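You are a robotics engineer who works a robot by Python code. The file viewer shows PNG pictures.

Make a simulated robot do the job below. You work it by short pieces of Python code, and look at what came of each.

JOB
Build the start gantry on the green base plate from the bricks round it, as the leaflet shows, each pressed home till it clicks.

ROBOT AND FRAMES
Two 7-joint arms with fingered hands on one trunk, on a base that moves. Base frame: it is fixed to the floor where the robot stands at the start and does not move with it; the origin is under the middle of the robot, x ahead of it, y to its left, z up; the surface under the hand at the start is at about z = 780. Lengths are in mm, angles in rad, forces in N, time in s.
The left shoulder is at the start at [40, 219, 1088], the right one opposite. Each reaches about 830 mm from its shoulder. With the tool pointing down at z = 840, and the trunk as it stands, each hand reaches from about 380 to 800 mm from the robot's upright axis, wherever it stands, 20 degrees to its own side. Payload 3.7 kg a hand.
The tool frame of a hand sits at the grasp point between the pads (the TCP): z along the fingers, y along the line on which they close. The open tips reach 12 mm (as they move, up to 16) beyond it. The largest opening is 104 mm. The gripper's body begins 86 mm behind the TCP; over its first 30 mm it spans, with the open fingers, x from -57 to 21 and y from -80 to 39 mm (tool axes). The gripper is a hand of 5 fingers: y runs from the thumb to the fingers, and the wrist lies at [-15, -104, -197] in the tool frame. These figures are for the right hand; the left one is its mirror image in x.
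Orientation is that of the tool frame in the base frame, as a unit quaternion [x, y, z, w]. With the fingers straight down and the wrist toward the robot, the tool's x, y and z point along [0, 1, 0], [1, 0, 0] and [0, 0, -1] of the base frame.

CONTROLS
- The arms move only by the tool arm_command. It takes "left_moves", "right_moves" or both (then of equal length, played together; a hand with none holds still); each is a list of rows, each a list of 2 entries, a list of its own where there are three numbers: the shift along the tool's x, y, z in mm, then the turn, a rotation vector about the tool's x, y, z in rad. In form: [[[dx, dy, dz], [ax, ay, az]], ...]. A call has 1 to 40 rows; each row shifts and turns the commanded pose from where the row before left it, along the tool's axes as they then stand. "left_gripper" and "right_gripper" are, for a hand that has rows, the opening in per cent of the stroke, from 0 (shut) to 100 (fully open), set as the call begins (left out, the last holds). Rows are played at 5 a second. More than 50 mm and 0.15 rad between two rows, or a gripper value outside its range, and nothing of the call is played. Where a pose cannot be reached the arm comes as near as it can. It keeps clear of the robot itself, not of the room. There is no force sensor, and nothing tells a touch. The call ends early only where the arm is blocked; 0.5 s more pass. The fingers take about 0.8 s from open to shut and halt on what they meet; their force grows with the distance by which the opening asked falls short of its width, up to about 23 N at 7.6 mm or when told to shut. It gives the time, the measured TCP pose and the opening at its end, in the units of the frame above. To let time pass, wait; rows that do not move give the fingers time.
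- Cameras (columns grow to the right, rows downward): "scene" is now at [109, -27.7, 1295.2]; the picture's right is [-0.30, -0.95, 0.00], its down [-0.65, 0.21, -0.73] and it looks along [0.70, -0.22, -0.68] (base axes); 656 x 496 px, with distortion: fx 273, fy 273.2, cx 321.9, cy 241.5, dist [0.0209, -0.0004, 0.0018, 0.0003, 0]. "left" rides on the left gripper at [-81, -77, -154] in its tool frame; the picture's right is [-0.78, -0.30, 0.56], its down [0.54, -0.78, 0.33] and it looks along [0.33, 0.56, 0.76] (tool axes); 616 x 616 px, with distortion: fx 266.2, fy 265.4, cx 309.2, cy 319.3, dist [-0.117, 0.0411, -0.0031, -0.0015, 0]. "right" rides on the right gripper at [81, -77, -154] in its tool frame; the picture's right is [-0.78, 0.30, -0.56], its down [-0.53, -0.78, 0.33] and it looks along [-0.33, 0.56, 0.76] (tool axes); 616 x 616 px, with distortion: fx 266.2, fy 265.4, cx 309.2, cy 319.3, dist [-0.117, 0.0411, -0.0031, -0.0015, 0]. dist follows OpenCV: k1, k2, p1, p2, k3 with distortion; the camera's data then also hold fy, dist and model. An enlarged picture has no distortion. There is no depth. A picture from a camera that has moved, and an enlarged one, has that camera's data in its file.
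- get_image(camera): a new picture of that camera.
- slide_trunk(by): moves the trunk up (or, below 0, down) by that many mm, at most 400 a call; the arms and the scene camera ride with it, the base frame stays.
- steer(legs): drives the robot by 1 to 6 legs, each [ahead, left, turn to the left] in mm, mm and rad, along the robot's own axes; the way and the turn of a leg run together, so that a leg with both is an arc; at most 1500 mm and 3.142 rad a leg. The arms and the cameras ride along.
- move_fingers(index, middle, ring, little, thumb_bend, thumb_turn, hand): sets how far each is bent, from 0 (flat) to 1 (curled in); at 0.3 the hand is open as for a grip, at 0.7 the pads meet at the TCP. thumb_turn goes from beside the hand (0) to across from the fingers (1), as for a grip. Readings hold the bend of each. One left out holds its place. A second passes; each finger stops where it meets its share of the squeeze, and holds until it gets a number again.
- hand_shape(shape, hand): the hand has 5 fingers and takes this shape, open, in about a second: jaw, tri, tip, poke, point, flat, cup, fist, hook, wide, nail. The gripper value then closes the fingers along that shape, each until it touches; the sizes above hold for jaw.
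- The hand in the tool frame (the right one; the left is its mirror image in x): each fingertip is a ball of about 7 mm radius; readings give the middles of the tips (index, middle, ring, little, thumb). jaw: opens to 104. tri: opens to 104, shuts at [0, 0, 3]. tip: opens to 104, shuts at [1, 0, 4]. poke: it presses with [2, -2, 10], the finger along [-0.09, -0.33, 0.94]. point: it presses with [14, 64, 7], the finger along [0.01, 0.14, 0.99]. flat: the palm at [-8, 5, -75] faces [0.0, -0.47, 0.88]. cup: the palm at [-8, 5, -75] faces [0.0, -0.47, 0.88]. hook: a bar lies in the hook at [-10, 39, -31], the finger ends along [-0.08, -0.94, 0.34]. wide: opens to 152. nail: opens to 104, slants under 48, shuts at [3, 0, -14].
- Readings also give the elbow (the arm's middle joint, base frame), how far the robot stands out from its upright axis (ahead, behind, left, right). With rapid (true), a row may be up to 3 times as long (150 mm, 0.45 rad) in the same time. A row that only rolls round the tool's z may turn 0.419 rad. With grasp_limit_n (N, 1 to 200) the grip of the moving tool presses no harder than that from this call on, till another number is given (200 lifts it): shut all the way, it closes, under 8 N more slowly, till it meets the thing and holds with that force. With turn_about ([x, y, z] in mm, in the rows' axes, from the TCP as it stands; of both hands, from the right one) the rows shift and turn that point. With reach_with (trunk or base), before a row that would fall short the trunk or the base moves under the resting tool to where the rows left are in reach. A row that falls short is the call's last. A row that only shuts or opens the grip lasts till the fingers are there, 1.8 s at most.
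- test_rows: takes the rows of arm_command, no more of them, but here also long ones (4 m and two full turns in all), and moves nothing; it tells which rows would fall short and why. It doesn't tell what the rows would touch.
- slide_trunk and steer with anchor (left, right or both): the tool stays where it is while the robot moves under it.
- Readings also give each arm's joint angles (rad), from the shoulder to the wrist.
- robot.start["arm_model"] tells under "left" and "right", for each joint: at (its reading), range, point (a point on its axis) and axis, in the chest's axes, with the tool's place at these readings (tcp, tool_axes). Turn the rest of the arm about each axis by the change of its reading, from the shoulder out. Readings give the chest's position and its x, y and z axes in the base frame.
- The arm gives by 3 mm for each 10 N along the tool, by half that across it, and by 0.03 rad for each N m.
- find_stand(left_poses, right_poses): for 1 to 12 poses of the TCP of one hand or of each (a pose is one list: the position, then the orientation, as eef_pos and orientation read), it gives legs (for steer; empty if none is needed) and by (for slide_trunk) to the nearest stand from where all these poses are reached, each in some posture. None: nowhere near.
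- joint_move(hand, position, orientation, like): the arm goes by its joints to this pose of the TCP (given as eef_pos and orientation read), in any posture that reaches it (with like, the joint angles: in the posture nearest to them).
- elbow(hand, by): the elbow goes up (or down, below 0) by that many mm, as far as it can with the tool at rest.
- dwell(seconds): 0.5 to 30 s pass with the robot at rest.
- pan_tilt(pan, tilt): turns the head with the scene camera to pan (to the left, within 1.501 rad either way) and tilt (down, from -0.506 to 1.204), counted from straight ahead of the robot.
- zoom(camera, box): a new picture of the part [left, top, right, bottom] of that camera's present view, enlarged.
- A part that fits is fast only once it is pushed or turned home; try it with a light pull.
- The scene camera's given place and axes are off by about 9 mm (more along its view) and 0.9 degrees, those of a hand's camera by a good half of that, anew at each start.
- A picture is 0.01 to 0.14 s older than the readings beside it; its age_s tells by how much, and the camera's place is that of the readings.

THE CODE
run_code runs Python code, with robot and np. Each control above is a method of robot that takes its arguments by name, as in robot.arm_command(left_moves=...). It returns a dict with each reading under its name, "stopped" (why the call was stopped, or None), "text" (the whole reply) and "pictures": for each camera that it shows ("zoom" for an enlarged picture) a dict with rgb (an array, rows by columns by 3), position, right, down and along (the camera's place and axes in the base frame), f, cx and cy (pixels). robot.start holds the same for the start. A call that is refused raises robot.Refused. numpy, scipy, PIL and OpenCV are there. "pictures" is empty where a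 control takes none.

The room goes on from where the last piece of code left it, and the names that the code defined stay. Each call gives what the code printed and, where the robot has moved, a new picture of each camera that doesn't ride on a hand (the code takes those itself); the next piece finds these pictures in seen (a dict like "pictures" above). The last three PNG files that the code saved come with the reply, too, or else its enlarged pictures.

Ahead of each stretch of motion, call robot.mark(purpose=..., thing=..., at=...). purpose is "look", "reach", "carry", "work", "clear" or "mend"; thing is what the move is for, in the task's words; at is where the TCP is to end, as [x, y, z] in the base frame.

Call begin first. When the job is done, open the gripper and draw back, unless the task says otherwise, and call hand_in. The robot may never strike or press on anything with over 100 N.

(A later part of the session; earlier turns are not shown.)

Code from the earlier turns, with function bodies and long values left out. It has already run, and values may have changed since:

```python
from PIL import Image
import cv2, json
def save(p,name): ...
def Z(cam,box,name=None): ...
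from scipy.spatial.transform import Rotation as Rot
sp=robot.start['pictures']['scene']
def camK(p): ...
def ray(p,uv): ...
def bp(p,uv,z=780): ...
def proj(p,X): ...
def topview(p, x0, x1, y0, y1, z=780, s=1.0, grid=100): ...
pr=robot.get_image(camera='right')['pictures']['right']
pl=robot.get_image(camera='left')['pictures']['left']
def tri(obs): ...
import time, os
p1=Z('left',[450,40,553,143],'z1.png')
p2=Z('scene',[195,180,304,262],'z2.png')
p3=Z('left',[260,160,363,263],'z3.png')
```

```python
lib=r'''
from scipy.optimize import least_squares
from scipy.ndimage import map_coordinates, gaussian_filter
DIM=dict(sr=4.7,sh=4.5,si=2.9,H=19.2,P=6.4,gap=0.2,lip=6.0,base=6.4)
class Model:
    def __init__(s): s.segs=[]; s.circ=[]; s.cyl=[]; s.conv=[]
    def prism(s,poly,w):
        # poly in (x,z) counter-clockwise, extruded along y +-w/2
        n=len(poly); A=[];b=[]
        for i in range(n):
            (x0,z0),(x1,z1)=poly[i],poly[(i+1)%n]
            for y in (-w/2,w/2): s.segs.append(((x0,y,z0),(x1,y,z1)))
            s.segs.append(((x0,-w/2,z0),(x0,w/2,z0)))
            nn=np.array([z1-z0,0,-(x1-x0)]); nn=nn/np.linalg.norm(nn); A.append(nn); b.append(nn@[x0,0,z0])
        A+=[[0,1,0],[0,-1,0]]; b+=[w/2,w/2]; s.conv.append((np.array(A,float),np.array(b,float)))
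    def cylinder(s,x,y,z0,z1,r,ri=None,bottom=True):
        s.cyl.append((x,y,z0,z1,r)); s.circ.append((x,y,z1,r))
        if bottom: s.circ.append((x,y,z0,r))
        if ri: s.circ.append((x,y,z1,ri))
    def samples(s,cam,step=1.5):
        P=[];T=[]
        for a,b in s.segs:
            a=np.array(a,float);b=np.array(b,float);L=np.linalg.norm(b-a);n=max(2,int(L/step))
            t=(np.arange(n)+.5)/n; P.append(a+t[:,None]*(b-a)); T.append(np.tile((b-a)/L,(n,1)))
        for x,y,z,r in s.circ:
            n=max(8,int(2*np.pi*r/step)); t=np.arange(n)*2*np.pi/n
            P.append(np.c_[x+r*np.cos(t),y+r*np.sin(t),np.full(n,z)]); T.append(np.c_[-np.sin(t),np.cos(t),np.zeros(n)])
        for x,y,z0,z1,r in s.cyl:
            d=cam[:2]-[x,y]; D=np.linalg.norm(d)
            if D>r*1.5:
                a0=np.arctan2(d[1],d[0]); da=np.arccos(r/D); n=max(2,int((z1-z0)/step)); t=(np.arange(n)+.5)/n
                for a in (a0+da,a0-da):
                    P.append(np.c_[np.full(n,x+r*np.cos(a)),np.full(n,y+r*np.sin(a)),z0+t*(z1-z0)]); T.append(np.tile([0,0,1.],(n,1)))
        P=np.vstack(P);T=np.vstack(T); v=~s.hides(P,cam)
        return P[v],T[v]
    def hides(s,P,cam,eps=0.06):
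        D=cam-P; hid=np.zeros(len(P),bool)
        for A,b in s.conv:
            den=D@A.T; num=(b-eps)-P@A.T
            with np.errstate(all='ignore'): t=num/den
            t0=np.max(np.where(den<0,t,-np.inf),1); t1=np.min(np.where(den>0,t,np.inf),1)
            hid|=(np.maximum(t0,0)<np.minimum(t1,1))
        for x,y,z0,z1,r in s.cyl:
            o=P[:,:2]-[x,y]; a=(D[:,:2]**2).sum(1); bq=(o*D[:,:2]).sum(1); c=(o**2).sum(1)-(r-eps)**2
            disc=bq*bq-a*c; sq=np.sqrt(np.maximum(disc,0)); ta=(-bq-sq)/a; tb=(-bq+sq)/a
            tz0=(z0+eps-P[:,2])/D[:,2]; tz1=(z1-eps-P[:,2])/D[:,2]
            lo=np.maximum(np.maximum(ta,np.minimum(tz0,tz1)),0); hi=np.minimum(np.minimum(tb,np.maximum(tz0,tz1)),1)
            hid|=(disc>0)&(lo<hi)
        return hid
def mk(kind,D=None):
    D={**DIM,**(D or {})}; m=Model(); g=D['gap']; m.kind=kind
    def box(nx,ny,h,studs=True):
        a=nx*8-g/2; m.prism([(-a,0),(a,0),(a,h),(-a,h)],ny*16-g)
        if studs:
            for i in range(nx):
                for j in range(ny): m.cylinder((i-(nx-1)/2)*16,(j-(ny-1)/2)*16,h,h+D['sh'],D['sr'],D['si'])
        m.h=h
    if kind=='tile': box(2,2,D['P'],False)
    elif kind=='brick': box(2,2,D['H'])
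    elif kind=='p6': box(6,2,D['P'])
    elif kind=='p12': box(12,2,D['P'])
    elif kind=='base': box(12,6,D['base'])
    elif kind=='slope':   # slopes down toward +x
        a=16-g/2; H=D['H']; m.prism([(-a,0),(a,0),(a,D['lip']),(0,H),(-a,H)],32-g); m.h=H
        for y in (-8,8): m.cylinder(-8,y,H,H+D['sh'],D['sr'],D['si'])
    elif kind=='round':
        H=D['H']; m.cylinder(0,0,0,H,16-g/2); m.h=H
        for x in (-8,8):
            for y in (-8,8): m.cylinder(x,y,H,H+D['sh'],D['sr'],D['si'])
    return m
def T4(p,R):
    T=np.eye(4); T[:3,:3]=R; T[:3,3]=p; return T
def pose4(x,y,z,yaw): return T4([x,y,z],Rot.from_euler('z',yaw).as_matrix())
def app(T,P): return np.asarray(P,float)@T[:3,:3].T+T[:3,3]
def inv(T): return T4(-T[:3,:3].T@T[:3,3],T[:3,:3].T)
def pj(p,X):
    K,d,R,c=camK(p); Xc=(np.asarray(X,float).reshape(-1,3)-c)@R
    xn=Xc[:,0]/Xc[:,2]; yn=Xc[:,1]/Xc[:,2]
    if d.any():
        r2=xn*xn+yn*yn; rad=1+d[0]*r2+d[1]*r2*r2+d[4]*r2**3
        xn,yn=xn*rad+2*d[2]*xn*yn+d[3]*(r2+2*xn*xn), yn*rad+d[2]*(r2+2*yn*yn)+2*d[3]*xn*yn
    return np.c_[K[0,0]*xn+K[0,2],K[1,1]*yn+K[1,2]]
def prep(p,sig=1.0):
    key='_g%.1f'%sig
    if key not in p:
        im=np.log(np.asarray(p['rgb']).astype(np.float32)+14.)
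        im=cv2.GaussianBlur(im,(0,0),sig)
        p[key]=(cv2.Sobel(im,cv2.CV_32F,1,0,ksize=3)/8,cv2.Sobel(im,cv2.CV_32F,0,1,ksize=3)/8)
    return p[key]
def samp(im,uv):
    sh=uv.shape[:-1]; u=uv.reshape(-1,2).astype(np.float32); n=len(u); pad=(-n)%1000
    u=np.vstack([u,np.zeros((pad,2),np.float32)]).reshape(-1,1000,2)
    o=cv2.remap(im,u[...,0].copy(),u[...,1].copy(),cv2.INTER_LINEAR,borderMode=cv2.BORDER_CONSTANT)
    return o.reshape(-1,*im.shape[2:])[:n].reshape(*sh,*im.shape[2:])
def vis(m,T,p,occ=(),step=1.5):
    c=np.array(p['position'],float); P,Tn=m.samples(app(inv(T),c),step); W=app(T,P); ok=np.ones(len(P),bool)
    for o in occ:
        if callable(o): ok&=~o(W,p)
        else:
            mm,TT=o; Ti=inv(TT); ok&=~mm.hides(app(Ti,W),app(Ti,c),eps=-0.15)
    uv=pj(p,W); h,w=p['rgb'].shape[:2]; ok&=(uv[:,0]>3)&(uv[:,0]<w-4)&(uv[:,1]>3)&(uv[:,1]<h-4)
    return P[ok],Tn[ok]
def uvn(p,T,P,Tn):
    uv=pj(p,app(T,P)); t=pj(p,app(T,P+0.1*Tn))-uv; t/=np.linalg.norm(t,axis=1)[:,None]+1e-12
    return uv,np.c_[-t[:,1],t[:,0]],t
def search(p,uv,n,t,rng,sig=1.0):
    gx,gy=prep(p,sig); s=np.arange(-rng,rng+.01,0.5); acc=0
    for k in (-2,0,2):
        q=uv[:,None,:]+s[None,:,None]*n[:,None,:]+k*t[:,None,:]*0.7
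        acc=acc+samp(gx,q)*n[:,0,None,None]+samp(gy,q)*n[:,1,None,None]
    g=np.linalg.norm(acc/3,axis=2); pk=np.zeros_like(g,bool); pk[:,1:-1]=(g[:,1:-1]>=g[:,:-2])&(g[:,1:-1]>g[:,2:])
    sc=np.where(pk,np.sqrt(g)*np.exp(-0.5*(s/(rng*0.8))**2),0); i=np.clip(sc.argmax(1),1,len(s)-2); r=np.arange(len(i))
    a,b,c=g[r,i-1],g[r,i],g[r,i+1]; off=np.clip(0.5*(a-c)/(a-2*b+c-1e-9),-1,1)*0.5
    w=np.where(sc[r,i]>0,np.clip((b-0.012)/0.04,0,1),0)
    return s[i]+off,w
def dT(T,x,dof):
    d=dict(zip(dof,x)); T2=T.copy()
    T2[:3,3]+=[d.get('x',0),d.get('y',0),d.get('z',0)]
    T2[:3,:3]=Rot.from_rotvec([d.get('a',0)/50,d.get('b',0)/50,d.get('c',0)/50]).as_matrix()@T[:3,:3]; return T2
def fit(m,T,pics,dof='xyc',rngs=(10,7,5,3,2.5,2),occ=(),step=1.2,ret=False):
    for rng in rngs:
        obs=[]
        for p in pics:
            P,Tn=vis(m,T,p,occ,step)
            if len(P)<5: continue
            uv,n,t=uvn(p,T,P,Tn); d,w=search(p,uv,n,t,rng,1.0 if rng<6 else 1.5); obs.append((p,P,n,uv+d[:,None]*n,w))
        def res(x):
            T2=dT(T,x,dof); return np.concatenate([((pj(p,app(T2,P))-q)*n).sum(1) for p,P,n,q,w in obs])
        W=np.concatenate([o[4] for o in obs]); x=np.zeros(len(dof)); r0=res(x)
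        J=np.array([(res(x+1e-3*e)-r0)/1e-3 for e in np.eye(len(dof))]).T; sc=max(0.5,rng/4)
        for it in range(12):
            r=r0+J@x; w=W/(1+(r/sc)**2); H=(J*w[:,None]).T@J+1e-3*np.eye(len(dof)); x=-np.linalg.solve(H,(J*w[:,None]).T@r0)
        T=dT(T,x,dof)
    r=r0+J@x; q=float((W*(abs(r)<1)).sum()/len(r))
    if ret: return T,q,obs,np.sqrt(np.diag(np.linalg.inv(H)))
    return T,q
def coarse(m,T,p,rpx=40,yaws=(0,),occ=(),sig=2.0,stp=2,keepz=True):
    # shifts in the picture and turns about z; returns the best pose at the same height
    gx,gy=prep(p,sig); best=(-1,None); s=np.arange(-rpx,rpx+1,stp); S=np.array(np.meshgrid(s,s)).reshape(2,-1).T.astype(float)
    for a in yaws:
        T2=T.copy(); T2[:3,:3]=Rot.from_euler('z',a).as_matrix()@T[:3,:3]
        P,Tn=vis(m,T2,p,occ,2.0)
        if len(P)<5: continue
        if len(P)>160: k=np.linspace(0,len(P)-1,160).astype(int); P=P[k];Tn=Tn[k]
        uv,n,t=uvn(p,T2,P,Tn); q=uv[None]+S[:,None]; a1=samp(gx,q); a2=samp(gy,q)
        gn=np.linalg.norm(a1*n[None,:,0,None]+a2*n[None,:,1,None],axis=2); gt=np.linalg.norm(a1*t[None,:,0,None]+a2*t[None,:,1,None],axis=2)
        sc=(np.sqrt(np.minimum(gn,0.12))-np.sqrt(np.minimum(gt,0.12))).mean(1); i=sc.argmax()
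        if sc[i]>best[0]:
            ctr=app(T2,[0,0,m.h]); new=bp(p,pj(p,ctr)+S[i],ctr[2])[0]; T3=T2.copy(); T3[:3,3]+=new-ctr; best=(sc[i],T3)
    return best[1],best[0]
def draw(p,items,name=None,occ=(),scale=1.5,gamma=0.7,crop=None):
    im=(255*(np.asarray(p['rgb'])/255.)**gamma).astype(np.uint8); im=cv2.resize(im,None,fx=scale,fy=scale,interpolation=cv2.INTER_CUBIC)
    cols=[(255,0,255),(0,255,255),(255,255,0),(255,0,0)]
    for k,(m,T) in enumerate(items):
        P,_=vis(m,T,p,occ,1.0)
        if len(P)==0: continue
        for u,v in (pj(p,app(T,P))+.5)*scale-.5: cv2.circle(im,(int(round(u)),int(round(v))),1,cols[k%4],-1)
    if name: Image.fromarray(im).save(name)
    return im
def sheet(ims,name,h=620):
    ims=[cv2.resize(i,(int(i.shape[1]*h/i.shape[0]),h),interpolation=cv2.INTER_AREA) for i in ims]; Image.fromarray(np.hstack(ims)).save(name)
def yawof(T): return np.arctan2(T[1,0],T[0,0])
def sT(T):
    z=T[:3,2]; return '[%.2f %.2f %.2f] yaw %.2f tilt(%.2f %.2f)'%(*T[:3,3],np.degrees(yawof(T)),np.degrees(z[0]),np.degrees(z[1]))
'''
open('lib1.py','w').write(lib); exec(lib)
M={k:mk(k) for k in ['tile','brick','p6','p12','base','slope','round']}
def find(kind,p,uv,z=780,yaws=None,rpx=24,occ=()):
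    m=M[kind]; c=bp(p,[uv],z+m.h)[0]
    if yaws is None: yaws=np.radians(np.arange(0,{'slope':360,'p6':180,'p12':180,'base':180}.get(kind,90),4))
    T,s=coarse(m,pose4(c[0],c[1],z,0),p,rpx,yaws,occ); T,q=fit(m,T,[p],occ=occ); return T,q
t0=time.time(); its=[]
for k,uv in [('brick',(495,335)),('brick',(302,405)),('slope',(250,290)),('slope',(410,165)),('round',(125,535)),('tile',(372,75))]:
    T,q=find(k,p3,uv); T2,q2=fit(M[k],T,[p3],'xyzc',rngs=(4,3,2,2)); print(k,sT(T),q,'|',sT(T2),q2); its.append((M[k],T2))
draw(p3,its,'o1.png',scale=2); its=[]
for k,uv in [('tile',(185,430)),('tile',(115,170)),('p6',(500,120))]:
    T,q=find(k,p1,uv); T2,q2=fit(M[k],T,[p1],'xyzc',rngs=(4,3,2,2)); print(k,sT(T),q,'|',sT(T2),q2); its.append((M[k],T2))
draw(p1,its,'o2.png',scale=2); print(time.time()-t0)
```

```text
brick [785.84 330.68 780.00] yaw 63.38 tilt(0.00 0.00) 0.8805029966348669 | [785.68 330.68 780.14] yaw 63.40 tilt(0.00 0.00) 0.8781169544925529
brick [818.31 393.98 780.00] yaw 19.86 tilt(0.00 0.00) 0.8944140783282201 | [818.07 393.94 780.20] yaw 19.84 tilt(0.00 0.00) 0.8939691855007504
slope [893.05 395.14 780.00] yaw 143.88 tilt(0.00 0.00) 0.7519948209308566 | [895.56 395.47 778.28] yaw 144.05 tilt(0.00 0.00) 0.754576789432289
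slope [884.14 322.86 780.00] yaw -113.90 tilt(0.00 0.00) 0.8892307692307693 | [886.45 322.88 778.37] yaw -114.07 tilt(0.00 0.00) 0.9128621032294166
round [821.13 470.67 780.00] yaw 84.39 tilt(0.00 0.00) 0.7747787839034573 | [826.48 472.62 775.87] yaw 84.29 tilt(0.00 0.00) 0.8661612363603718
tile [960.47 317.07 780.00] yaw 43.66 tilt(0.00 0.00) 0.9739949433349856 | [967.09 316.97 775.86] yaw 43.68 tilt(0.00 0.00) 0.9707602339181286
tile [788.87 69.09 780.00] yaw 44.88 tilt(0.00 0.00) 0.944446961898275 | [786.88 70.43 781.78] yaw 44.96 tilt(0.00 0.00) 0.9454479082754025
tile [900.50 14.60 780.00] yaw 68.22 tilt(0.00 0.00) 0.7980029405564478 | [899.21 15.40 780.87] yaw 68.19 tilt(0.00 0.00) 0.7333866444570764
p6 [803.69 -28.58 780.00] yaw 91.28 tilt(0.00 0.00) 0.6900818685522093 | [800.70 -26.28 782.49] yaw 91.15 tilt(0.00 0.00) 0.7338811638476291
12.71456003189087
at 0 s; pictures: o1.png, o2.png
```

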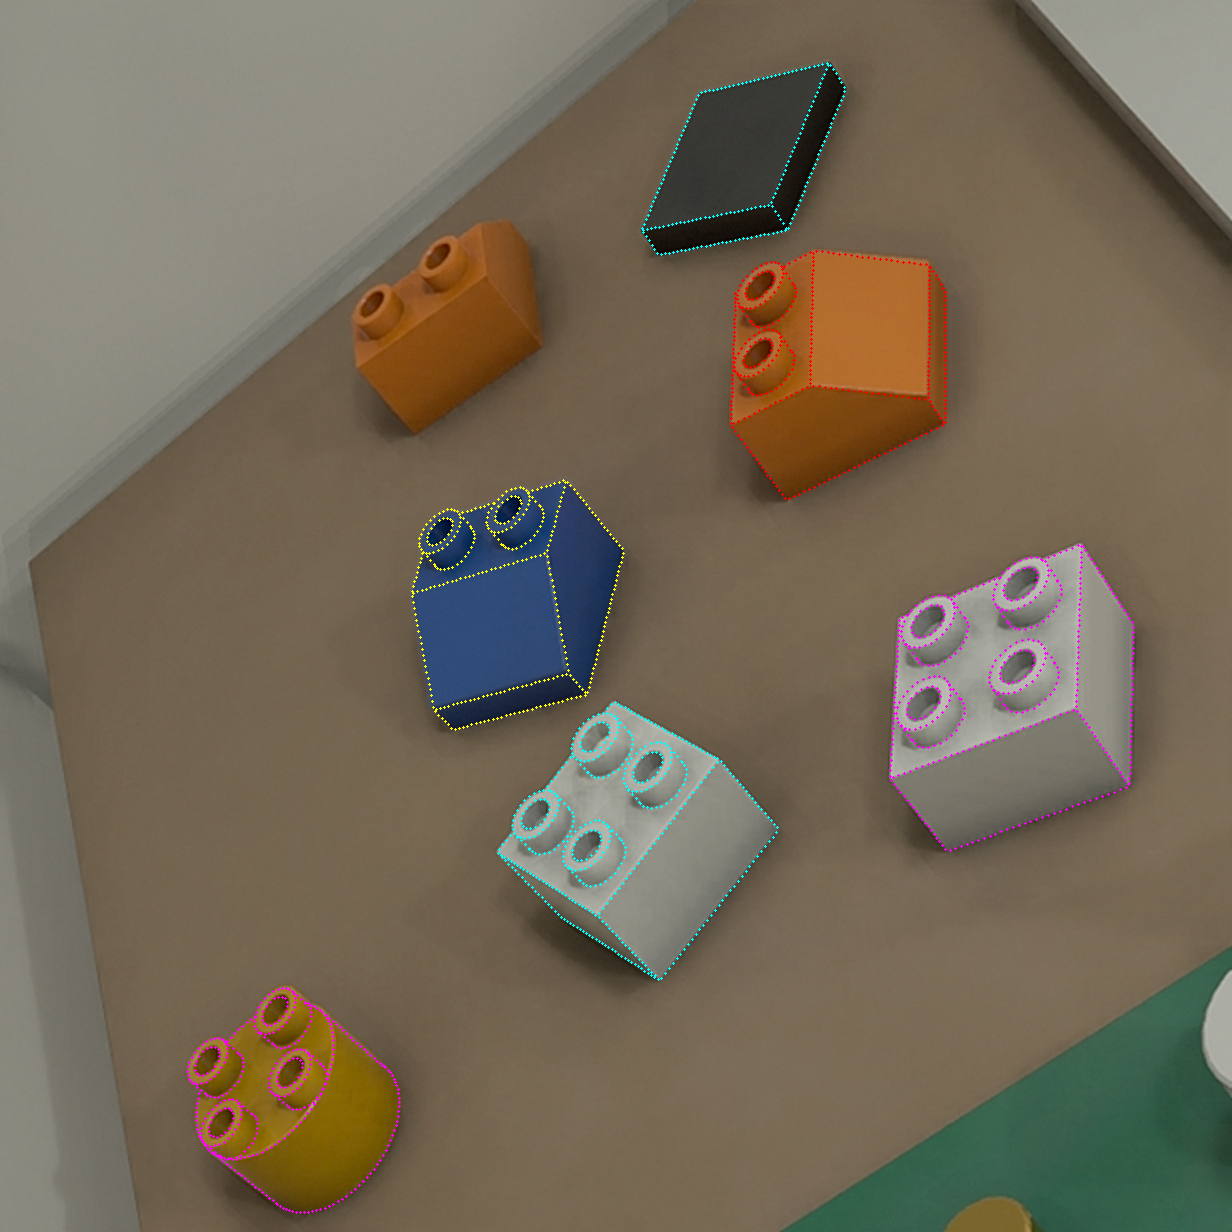

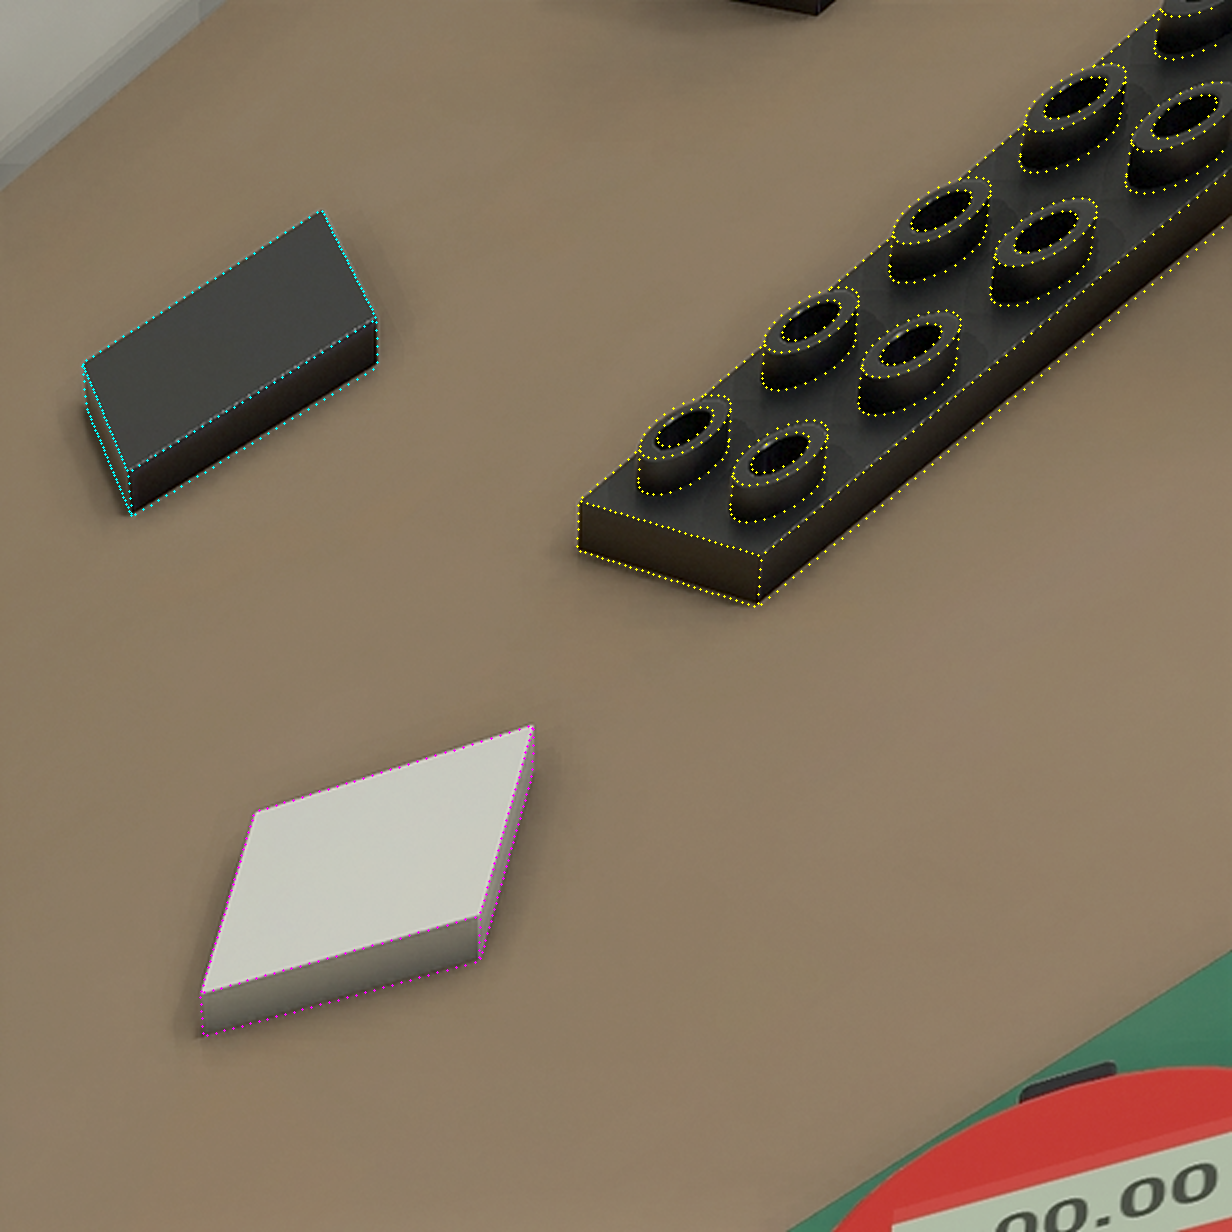

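```python
ph=Z('scene',[400,10,656,240],'z1.png'); print({k:v for k,v in ph.items() if k!='rgb'})
pb=Z('right',[0,330,200,616],'z2.png')
PC={}
for nm,k,uv in [('wbrickA','brick',(495,335)),('wbrickB','brick',(302,405)),('blueA','slope',(250,290)),('orangeA','slope',(410,165)),('orangeB','slope',(222,135)),('yellow','round',(125,535)),('btileB','tile',(372,75))]:
    T,q=find(k,p3,uv); PC[nm]=(k,T); print(nm,sT(T),q)
for nm,k,uv in [('wtileA','tile',(185,430)),('btileA','tile',(115,170)),('p6','p6',(500,120))]:
    T,q=find(k,p1,uv); PC[nm]=(k,T); print(nm,sT(T),q)
its=[]
for nm,k,uv in [('wtileA','tile',(128,295)),('btileA','tile',(228,148)),('p6','p6',(328,240)),('wtileB','tile',(418,340)),('bbrickA','brick',(378,115))]:
    T,q=find(k,p2,uv); print('scene',nm,sT(T),q); its.append((M[k],T))
    if nm not in PC: PC[nm]=(k,T)
draw(p2,its,'o1.png')
```

```text
{'position': array([ 109. ,  -27.7, 1295.2]), 'right': array([-0.3 , -0.95,  0.  ]), 'down': array([-0.65,  0.21, -0.73]), 'along': array([ 0.7 , -0.22, -0.68]), 'f': 602.9, 'cx': -69.4, 'cy': 504.9, 'age_s': 0.072}
wbrickA [785.84 330.68 780.00] yaw 63.38 tilt(0.00 0.00) 0.8805029966348669
wbrickB [818.31 393.98 780.00] yaw 19.86 tilt(0.00 0.00) 0.8944140783282201
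blueA [893.05 395.14 780.00] yaw 143.88 tilt(0.00 0.00) 0.7519948209308566
orangeA [884.14 322.86 780.00] yaw -113.90 tilt(0.00 0.00) 0.8892307692307693
orangeB [983.55 378.63 780.00] yaw -13.79 tilt(0.00 0.00) 0.8978558289301841
yellow [821.13 470.67 780.00] yaw 84.39 tilt(0.00 0.00) 0.7747787839034573
btileB [960.47 317.07 780.00] yaw 43.66 tilt(0.00 0.00) 0.9739949433349856
wtileA [788.87 69.09 780.00] yaw 44.88 tilt(0.00 0.00) 0.944446961898275
btileA [900.50 14.60 780.00] yaw 68.22 tilt(0.00 0.00) 0.7980029405564478
p6 [803.69 -28.58 780.00] yaw 91.28 tilt(0.00 0.00) 0.6900818685522093
scene wtileA [773.62 78.52 780.00] yaw 44.32 tilt(0.00 0.00) 0.7638027807368185
scene btileA [883.11 25.27 780.00] yaw 68.06 tilt(0.00 0.00) 0.6549707602339181
scene p6 [786.73 -16.92 780.00] yaw 90.74 tilt(0.00 0.00) 0.6285233789117435
scene wtileB [699.32 -48.03 780.00] yaw 45.93 tilt(0.00 0.00) 0.8708369960445017
scene bbrickA [870.65 -55.34 780.00] yaw -0.81 tilt(0.00 0.00) 0.6817247717646588
at 0 s; pictures: z1.png, z2.png, o1.png
```

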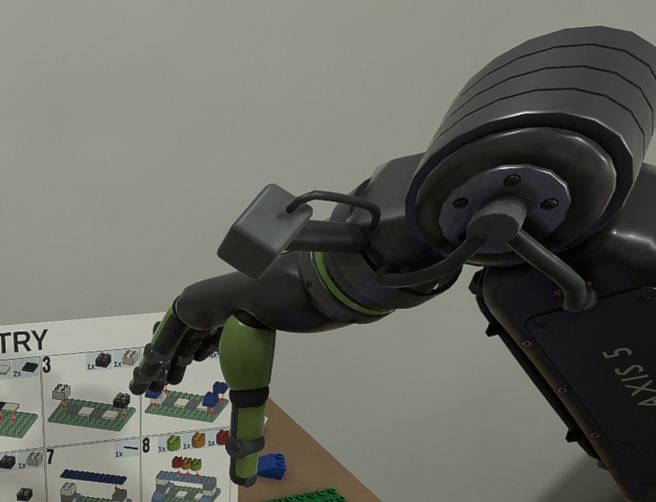

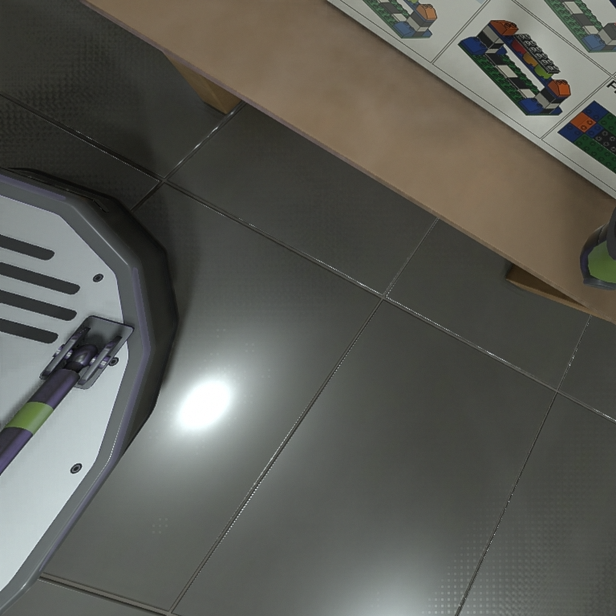

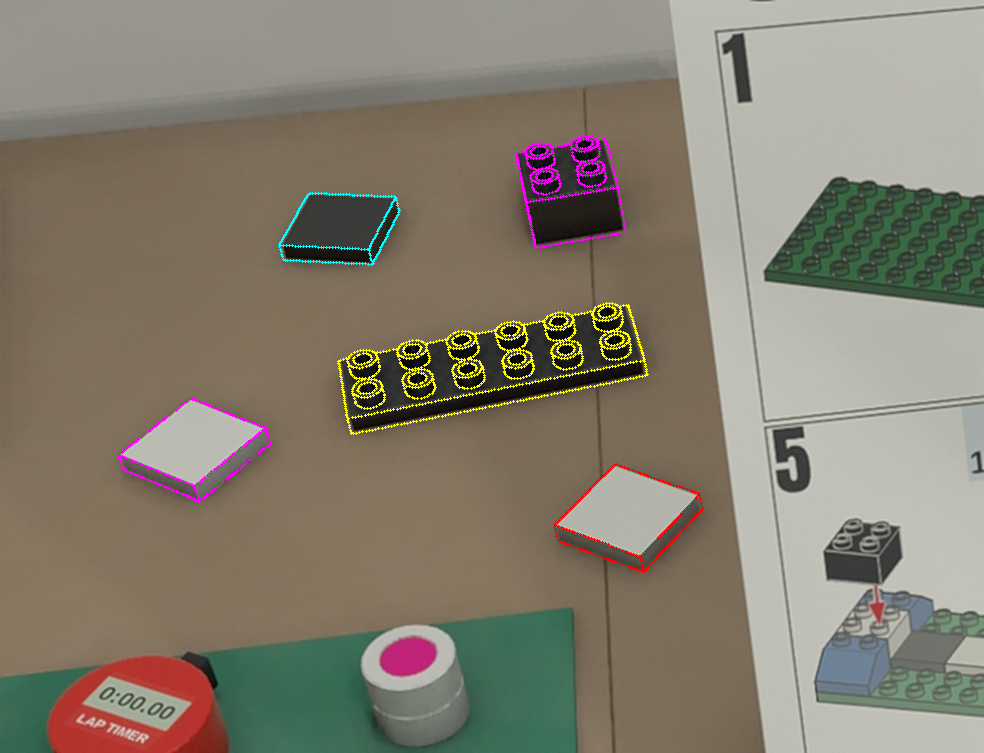

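```python
pb2=Z('scene',[250,400,400,496],'z1.png')
pb3=Z('right',[0,380,130,616],'z2.png')
pb4=Z('left',[350,300,616,616],'z3.png')
```

```text
at 0 s; pictures: z1.png, z2.png, z3.png
```

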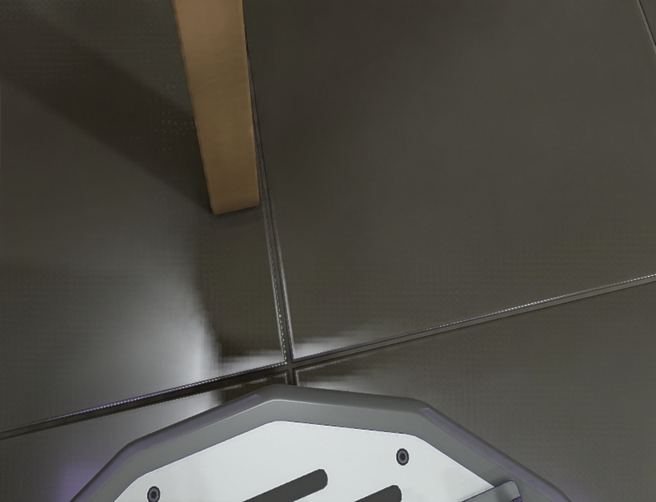

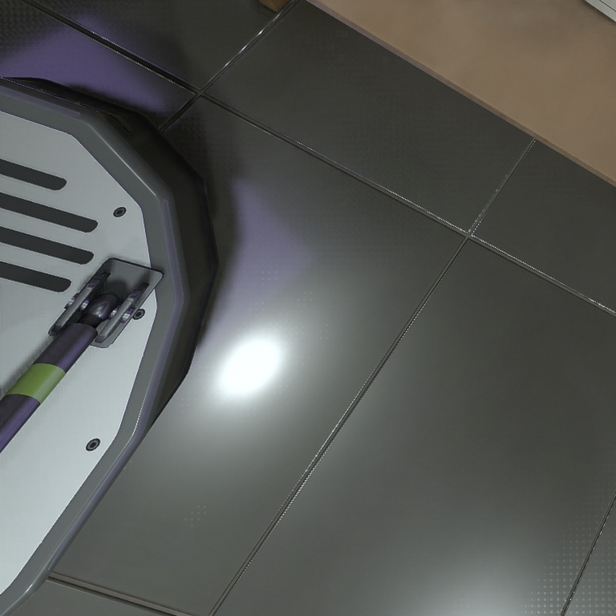

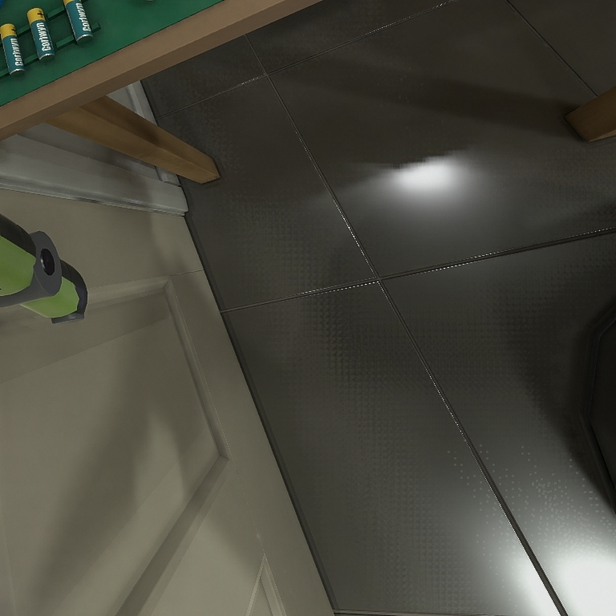

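```python
print('screw',tri([(pb2,(402,457)),(pb3,(119,212))]))
print('tilecross',tri([(pb2,(290,362)),(pb3,(198,95))]), bp(pb2,[(290,362)],0),bp(pb3,[(198,95)],0))
print('leg',bp(pb2,[(214,214),(259,206)],0),bp(pb4,[(567,118),(584,141)],0),bp(pb3,[(275,12)],0))
for z in (250,):
    print(bp(pb2,[(70,500),(130,440),(272,383),(425,400),(560,495)],z))
for z in (50,):
    print(bp(pb3,[(40,78),(130,110),(205,180),(218,260),(190,365),(130,455)],z))
    print(bp(pb4,[(615,300),(597,325),(585,420),(615,510)],z))
print('door',bp(pb4,[(186,213),(222,312),(335,610),(150,100),(218,178),(200,184)],0))
print('wall at table',bp(p3,[(15,280),(345,0),(85,600)],780))
print(bp(pl,[(262,205),(291,378),(510,0)],780))
pz=Z('left',[60,400,330,616],'z1.png')
```

```text
screw (array([ 191.09, -112.34,  232.26]), [2.95, 2.95])
tilecross (array([293.97, -63.05,  -2.99]), [2.35, 2.35]) [[291.81 -64.57   0.  ]] [[295.75 -61.87   0.  ]]
leg [[414.18 -29.35   0.  ]
 [407.73 -70.01   0.  ]] [[449.15 -52.73   0.  ]
 [411.82 -45.13   0.  ]] [[417.53 -68.68   0.  ]]
[[ 232.68   96.77  250.  ]
 [ 249.79   54.46  250.  ]
 [ 249.53  -42.64  250.  ]
 [ 209.91 -137.82  250.  ]
 [ 139.72 -203.04  250.  ]]
[[ 260.94   68.72   50.  ]
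 [ 260.26  -23.23   50.  ]
 [ 219.34 -136.47   50.  ]
 [ 151.35 -202.29   50.  ]
 [  57.5  -243.67   50.  ]
 [ -20.76 -245.28   50.  ]]
[[227.98  86.4   50.  ]
 [208.22 123.5   50.  ]
 [120.42 209.83  50.  ]
 [ 36.26 247.36  50.  ]]
door [[551.92 571.56   0.  ]
 [364.48 597.97   0.  ]
 [-36.1  647.63   0.  ]
 [812.7  522.93   0.  ]
 [588.27 474.77   0.  ]
 [592.69 514.73   0.  ]]
wall at table [[1039.88  488.2   780.  ]
 [1020.65  307.54  780.  ]
 [ 836.36  506.29  780.  ]]
[[1037.85  484.27  780.  ]
 [ 574.18  543.46  780.  ]
 [ 970.42  -98.86  780.  ]]
at 0 s; pictures: z1.png
```

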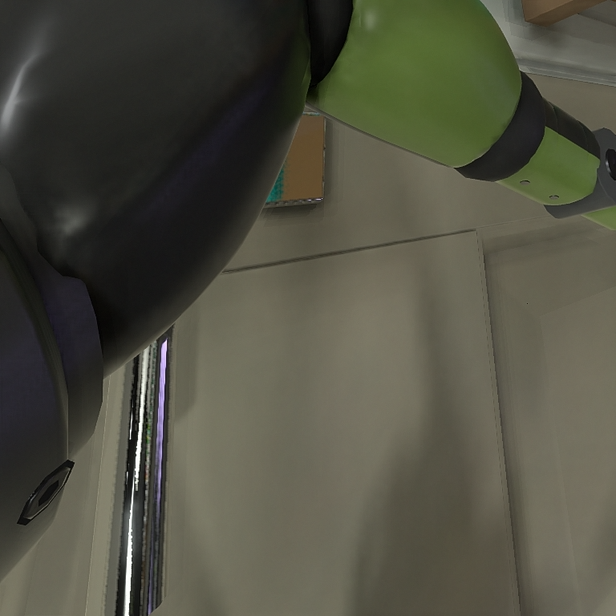

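```python
lib=r'''
from scipy.spatial.transform import Slerp
S={'r':robot.start}; LOG=[]
def upd(r):
    if 'left_eef_pos' in r: S['r']=r; LOG.append({k:v for k,v in r.items() if k not in('pictures','text')})
    if r.get('stopped'): print('STOPPED:',r['stopped'])
    return r
def TT(h): r=S['r']; return T4(r[h+'_eef_pos'],Rot.from_quat(r[h+'_orientation']).as_matrix())
def BASE(): return np.array(S['r']['robot x, y, heading'],float)
def B4(b): return pose4(b[0],b[1],0,b[2])
R0=np.array([[0,1,0],[1,0,0],[0,0,-1.]])
def tool(x,y,z,yaw=0,tx=0,ty=0):
    # yaw (deg): direction of the tool's y in the base frame; tx, ty: turns (deg) about the tool's x and y
    return T4([x,y,z],Rot.from_euler('z',np.radians(yaw)).as_matrix()@R0@Rot.from_rotvec(np.radians([tx,ty,0])).as_matrix())
def tyaw(T): return np.degrees(np.arctan2(T[1,1],T[0,1]))
def sH(T): return '[%.1f %.1f %.1f] yaw %.1f zdir(%.1f %.1f)'%(*T[:3,3],tyaw(T),np.degrees(T[0,2]),np.degrees(T[1,2]))
def sh(T,d): T=T.copy(); T[:3,3]+=d; return T
def path(Ts,v=45.,w=0.135,acc=16.,blend=40.,vend=None,n=None):
    # poses along a rounded polyline, eased in and out
    P=np.array([T[:3,3] for T in Ts]); Rs=Rot.from_matrix(np.array([T[:3,:3] for T in Ts])); k=v/w
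    L=np.array([max(np.linalg.norm(P[i+1]-P[i]),k*(Rs[i].inv()*Rs[i+1]).magnitude(),1e-3) for i in range(len(Ts)-1)]); s=np.r_[0,np.cumsum(L)]
    Q=Rs.as_quat()
    for i in range(1,len(Q)):
        if Q[i]@Q[i-1]<0: Q[i]*=-1
    sl=Slerp(s,Rs)
    def lin(u):
        u=min(max(u,0),s[-1]); q=sl([u]).as_quat()[0]; i=min(np.searchsorted(s,u),len(Q)-1)
        if q@Q[i]<0: q=-q
        return np.r_[[np.interp(u,s,P[:,j]) for j in range(3)],q]
    def at(u):
        for i in range(1,len(s)-1):
            b=min(blend,L[i-1]*0.5,L[i]*0.5)
            if abs(u-s[i])<b:
                t=(u-s[i]+b)/(2*b); return (1-t)**2*lin(s[i]-b)+2*t*(1-t)*lin(s[i])+t*t*lin(s[i]+b)
        return lin(u)
    tot=s[-1]; N=n or 1; ae=vend or acc
    while True:
        i=np.arange(N); st=np.minimum(np.minimum(acc*(i+1),ae*(N-i)),v)
        if st.sum()>=tot-1e-6: break
        N+=1
    us=np.cumsum(st)/st.sum()*tot; out=[]
    for u in us: a=at(u); out.append(T4(a[:3],Rot.from_quat(a[3:]).as_matrix()))
    return out
def torows(T0,Ts):
    rows=[]
    for T in Ts:
        D=inv(T0)@T; rows.append([[float(a) for a in D[:3,3]],[float(a) for a in Rot.from_matrix(D[:3,:3]).as_rotvec()]]); T0=T
    return rows
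LEAF=np.array([[464,-54,780],[404,-472,780],[560,-492,1042],[620,-74,1042.]])
def dleaf(P):
    o=LEAF[0]; a=LEAF[1]-o; b=LEAF[3]-o; la=np.linalg.norm(a); a=a/la; b=b-a*(a@b); lb=np.linalg.norm(b); b=b/lb
    d=P-o; q=np.clip(d@a,0,la)[:,None]*a+np.clip(d@b,0,lb)[:,None]*b; return np.linalg.norm(d-q,axis=1)
def dwall(P): return np.minimum((643-0.129*P[:,0]-P[:,1])*0.992,(995+0.125*P[:,1]-P[:,0])*0.992)
def hsph(h,op=45):
    f=op/2+8; s=[(84,-83,-162,26),(50,-85,-165,22),(-15,-104,-197,58),(-12,-75,-158,42),(-5,-40,-115,30),(-30,-40,-115,28),(0,10,-95,24),(-35,10,-95,24),(0,-f-12,-55,18),(0,-f-4,-25,11),(0,-f,3,8)]
    for x in (8,-12,-30,-47): s+=[(x,f*.5+22,-65,12),(x,f*.8+12,-32,10)]
    s+=[(6,f,3,8),(-11,f,3,8)]; s=np.array(s,float)
    if h=='left': s[:,0]*=-1
    return s
def clear(h,Ts,op=45):
    s=hsph(h,op); a=[];b=[]
    for T in Ts: W=app(T,s[:,:3]); d=dleaf(W)-s[:,3]; a.append((d.min(),d.argmin())); b.append((dwall(W)-s[:,3]).min())
    i=int(np.argmin([x[0] for x in a])); return 'leaflet %.0f (row %d, part %d) wall %.0f'%(a[i][0],i,a[i][1],min(b))
def fk(h,q,r=None):
    am=robot.start['arm_model'][h]; T=np.eye(4); pts=[]
    for i in range(7):
        p=np.array(am['point'][i]); pts.append(app(T,p)); R=Rot.from_rotvec(np.array(am['axis'][i])*(q[i]-am['at'][i])).as_matrix(); T=T@T4(p-R@p,R)
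    E=T@T4(am['tcp'],Rot.from_matrix(np.array(am['tool_axes']).T).as_matrix())
    if r is None: return E,np.array(pts)
    C=T4(r['chest position'],Rot.from_matrix(np.array(r['chest axes']).T).as_matrix()); return C@E,app(C,np.array(pts))
def stat(h='left'):
    r=S['r']; print('t %.1f'%r['t'],h,sH(TT(h)),'w',r[h+'_gripper_width'],'q',r[h+'_joint angles'],'elb',r[h+'_elbow'],'base',r['robot x, y, heading'],'chest z',r['chest position'][2])
def plan(left=None,right=None,**kw):
    W={h:w for h,w in (('left',left),('right',right)) if w is not None}; n=max(len(path([TT(h)]+list(w),**kw)) for h,w in W.items())
    return {h:path([TT(h)]+list(w),n=n,**kw) for h,w in W.items()}
def test(left=None,right=None,**kw):
    ps=plan(left,right,**kw); r=robot.test_rows(**{h+'_moves':torows(TT(h),p) for h,p in ps.items()})
    for h,p in ps.items(): print(h,len(p),'rows',clear(h,p))
    print(r['text'][:700])
def go(left=None,right=None,lg=None,rg=None,lim=None,quiet=False,**kw):
    ps=plan(left,right,**kw); a={h+'_moves':torows(TT(h),p) for h,p in ps.items()}
    if lg is not None: a['left_gripper']=lg
    if rg is not None: a['right_gripper']=rg
    if lim is not None: a['grasp_limit_n']=lim
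    r=upd(robot.arm_command(**a))
    if not quiet:
        for h in ps: stat(h)
    return r
def rel(h,steps,g=None,lim=None,quiet=False):
    # steps: list of world shifts (3) or shifts with world turns (6), each one row, from the commanded pose
    T=TT(h); T0=T; Ts=[]
    for d in steps:
        d=np.array(d,float); T=sh(T,d[:3])
        if len(d)>3: T[:3,:3]=Rot.from_rotvec(d[3:]).as_matrix()@T[:3,:3]
        Ts.append(T)
    a={h+'_moves':torows(T0,Ts)}
    if g is not None: a[h+'_gripper']=g
    if lim is not None: a['grasp_limit_n']=lim
    r=upd(robot.arm_command(**a))
    if not quiet: stat(h)
    return r
def leg(b0,b1):
    # one arc from stand b0 to stand b1 (x, y, heading in rad)
    d=inv(B4(b0))@B4(b1); th=yawof(d); x,y=d[:2,3]
    if abs(th)<1e-4: return [float(x),float(y),0.]
    V=np.array([[np.sin(th),-(1-np.cos(th))],[1-np.cos(th),np.sin(th)]])/th; u=np.linalg.solve(V,[x,y]); return [float(u[0]),float(u[1]),float(th)]
def drive(*bs):
    b=BASE(); L=[]
    for t in bs: t=np.array([t[0],t[1],np.radians(t[2])]); L.append(leg(b,t)); b=t
    r=upd(robot.steer(legs=L)); print('base',r['robot x, y, heading'],'t',r['t'],'out',r['stands out']); return r
def via(b1,T):
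    # the pose to take now, so that the hand is at T once the robot stands at b1
    return B4(BASE())@inv(B4([b1[0],b1[1],np.radians(b1[2])]))@T
def mark(purpose,thing,at): robot.mark(purpose=purpose,thing=thing,at=[float(a) for a in (at[:3,3] if np.ndim(at)==2 else at)])
'''
open('lib2.py','w').write(lib); exec(lib)
b1=(140,70,-27)
Tp=tool(895,18,784,-22)
print(sH(via(b1,Tp)))
test(left=[via(b1,sh(Tp,[-30,10,100])),via(b1,Tp)])
test(right=[sh(TT('right'),[-20,0,70])])
print(robot.find_stand(left_poses=[list(Tp[:3,3])+list(Rot.from_matrix(Tp[:3,:3]).as_quat())])['text'])
print(bp(pl,[(125,520),(125,600),(185,440)],1000), ray(pl,[(125,520),(125,600),(185,440)]))
```

```text
[698.4 294.9 784.0] yaw 4.9 zdir(0.0 0.0)
left 10 rows leaflet 249 (row 7, part 0) wall 116
every row is in reach
left fingertips at the last pose, as now bent (base frame): [[755.0, 293.0, 782.0], [754.0, 310.0, 781.0], [754.0, 327.0, 785.0], [750.0, 342.0, 804.0], [638.0, 289.0, 783.0]]
right 4 rows leaflet 125 (row 0, part 20) wall 493
every row is in reach
right fingertips at the last pose, as now bent (base frame): [[442.0, -318.0, 1113.0], [443.0, -335.0, 1112.0], [443.0, -352.0, 1116.0], [441.0, -367.0, 1135.0], [325.0, -324.0, 1114.0]]
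legs: [[300.0, -375.0, 0.0], [0.0, 0.0, -0.262]]
by: 0.0
[[ 426.74  602.2  1000.  ]
 [ 378.66  589.06 1000.  ]
 [ 463.37  512.31 1000.  ]] (array([ 399.5,  323.6, 1126.3]), array([[ 0.09,  0.91, -0.41],
       [-0.07,  0.9 , -0.43],
       [ 0.27,  0.8 , -0.54]]))
at 0 s; pictures: scene
```

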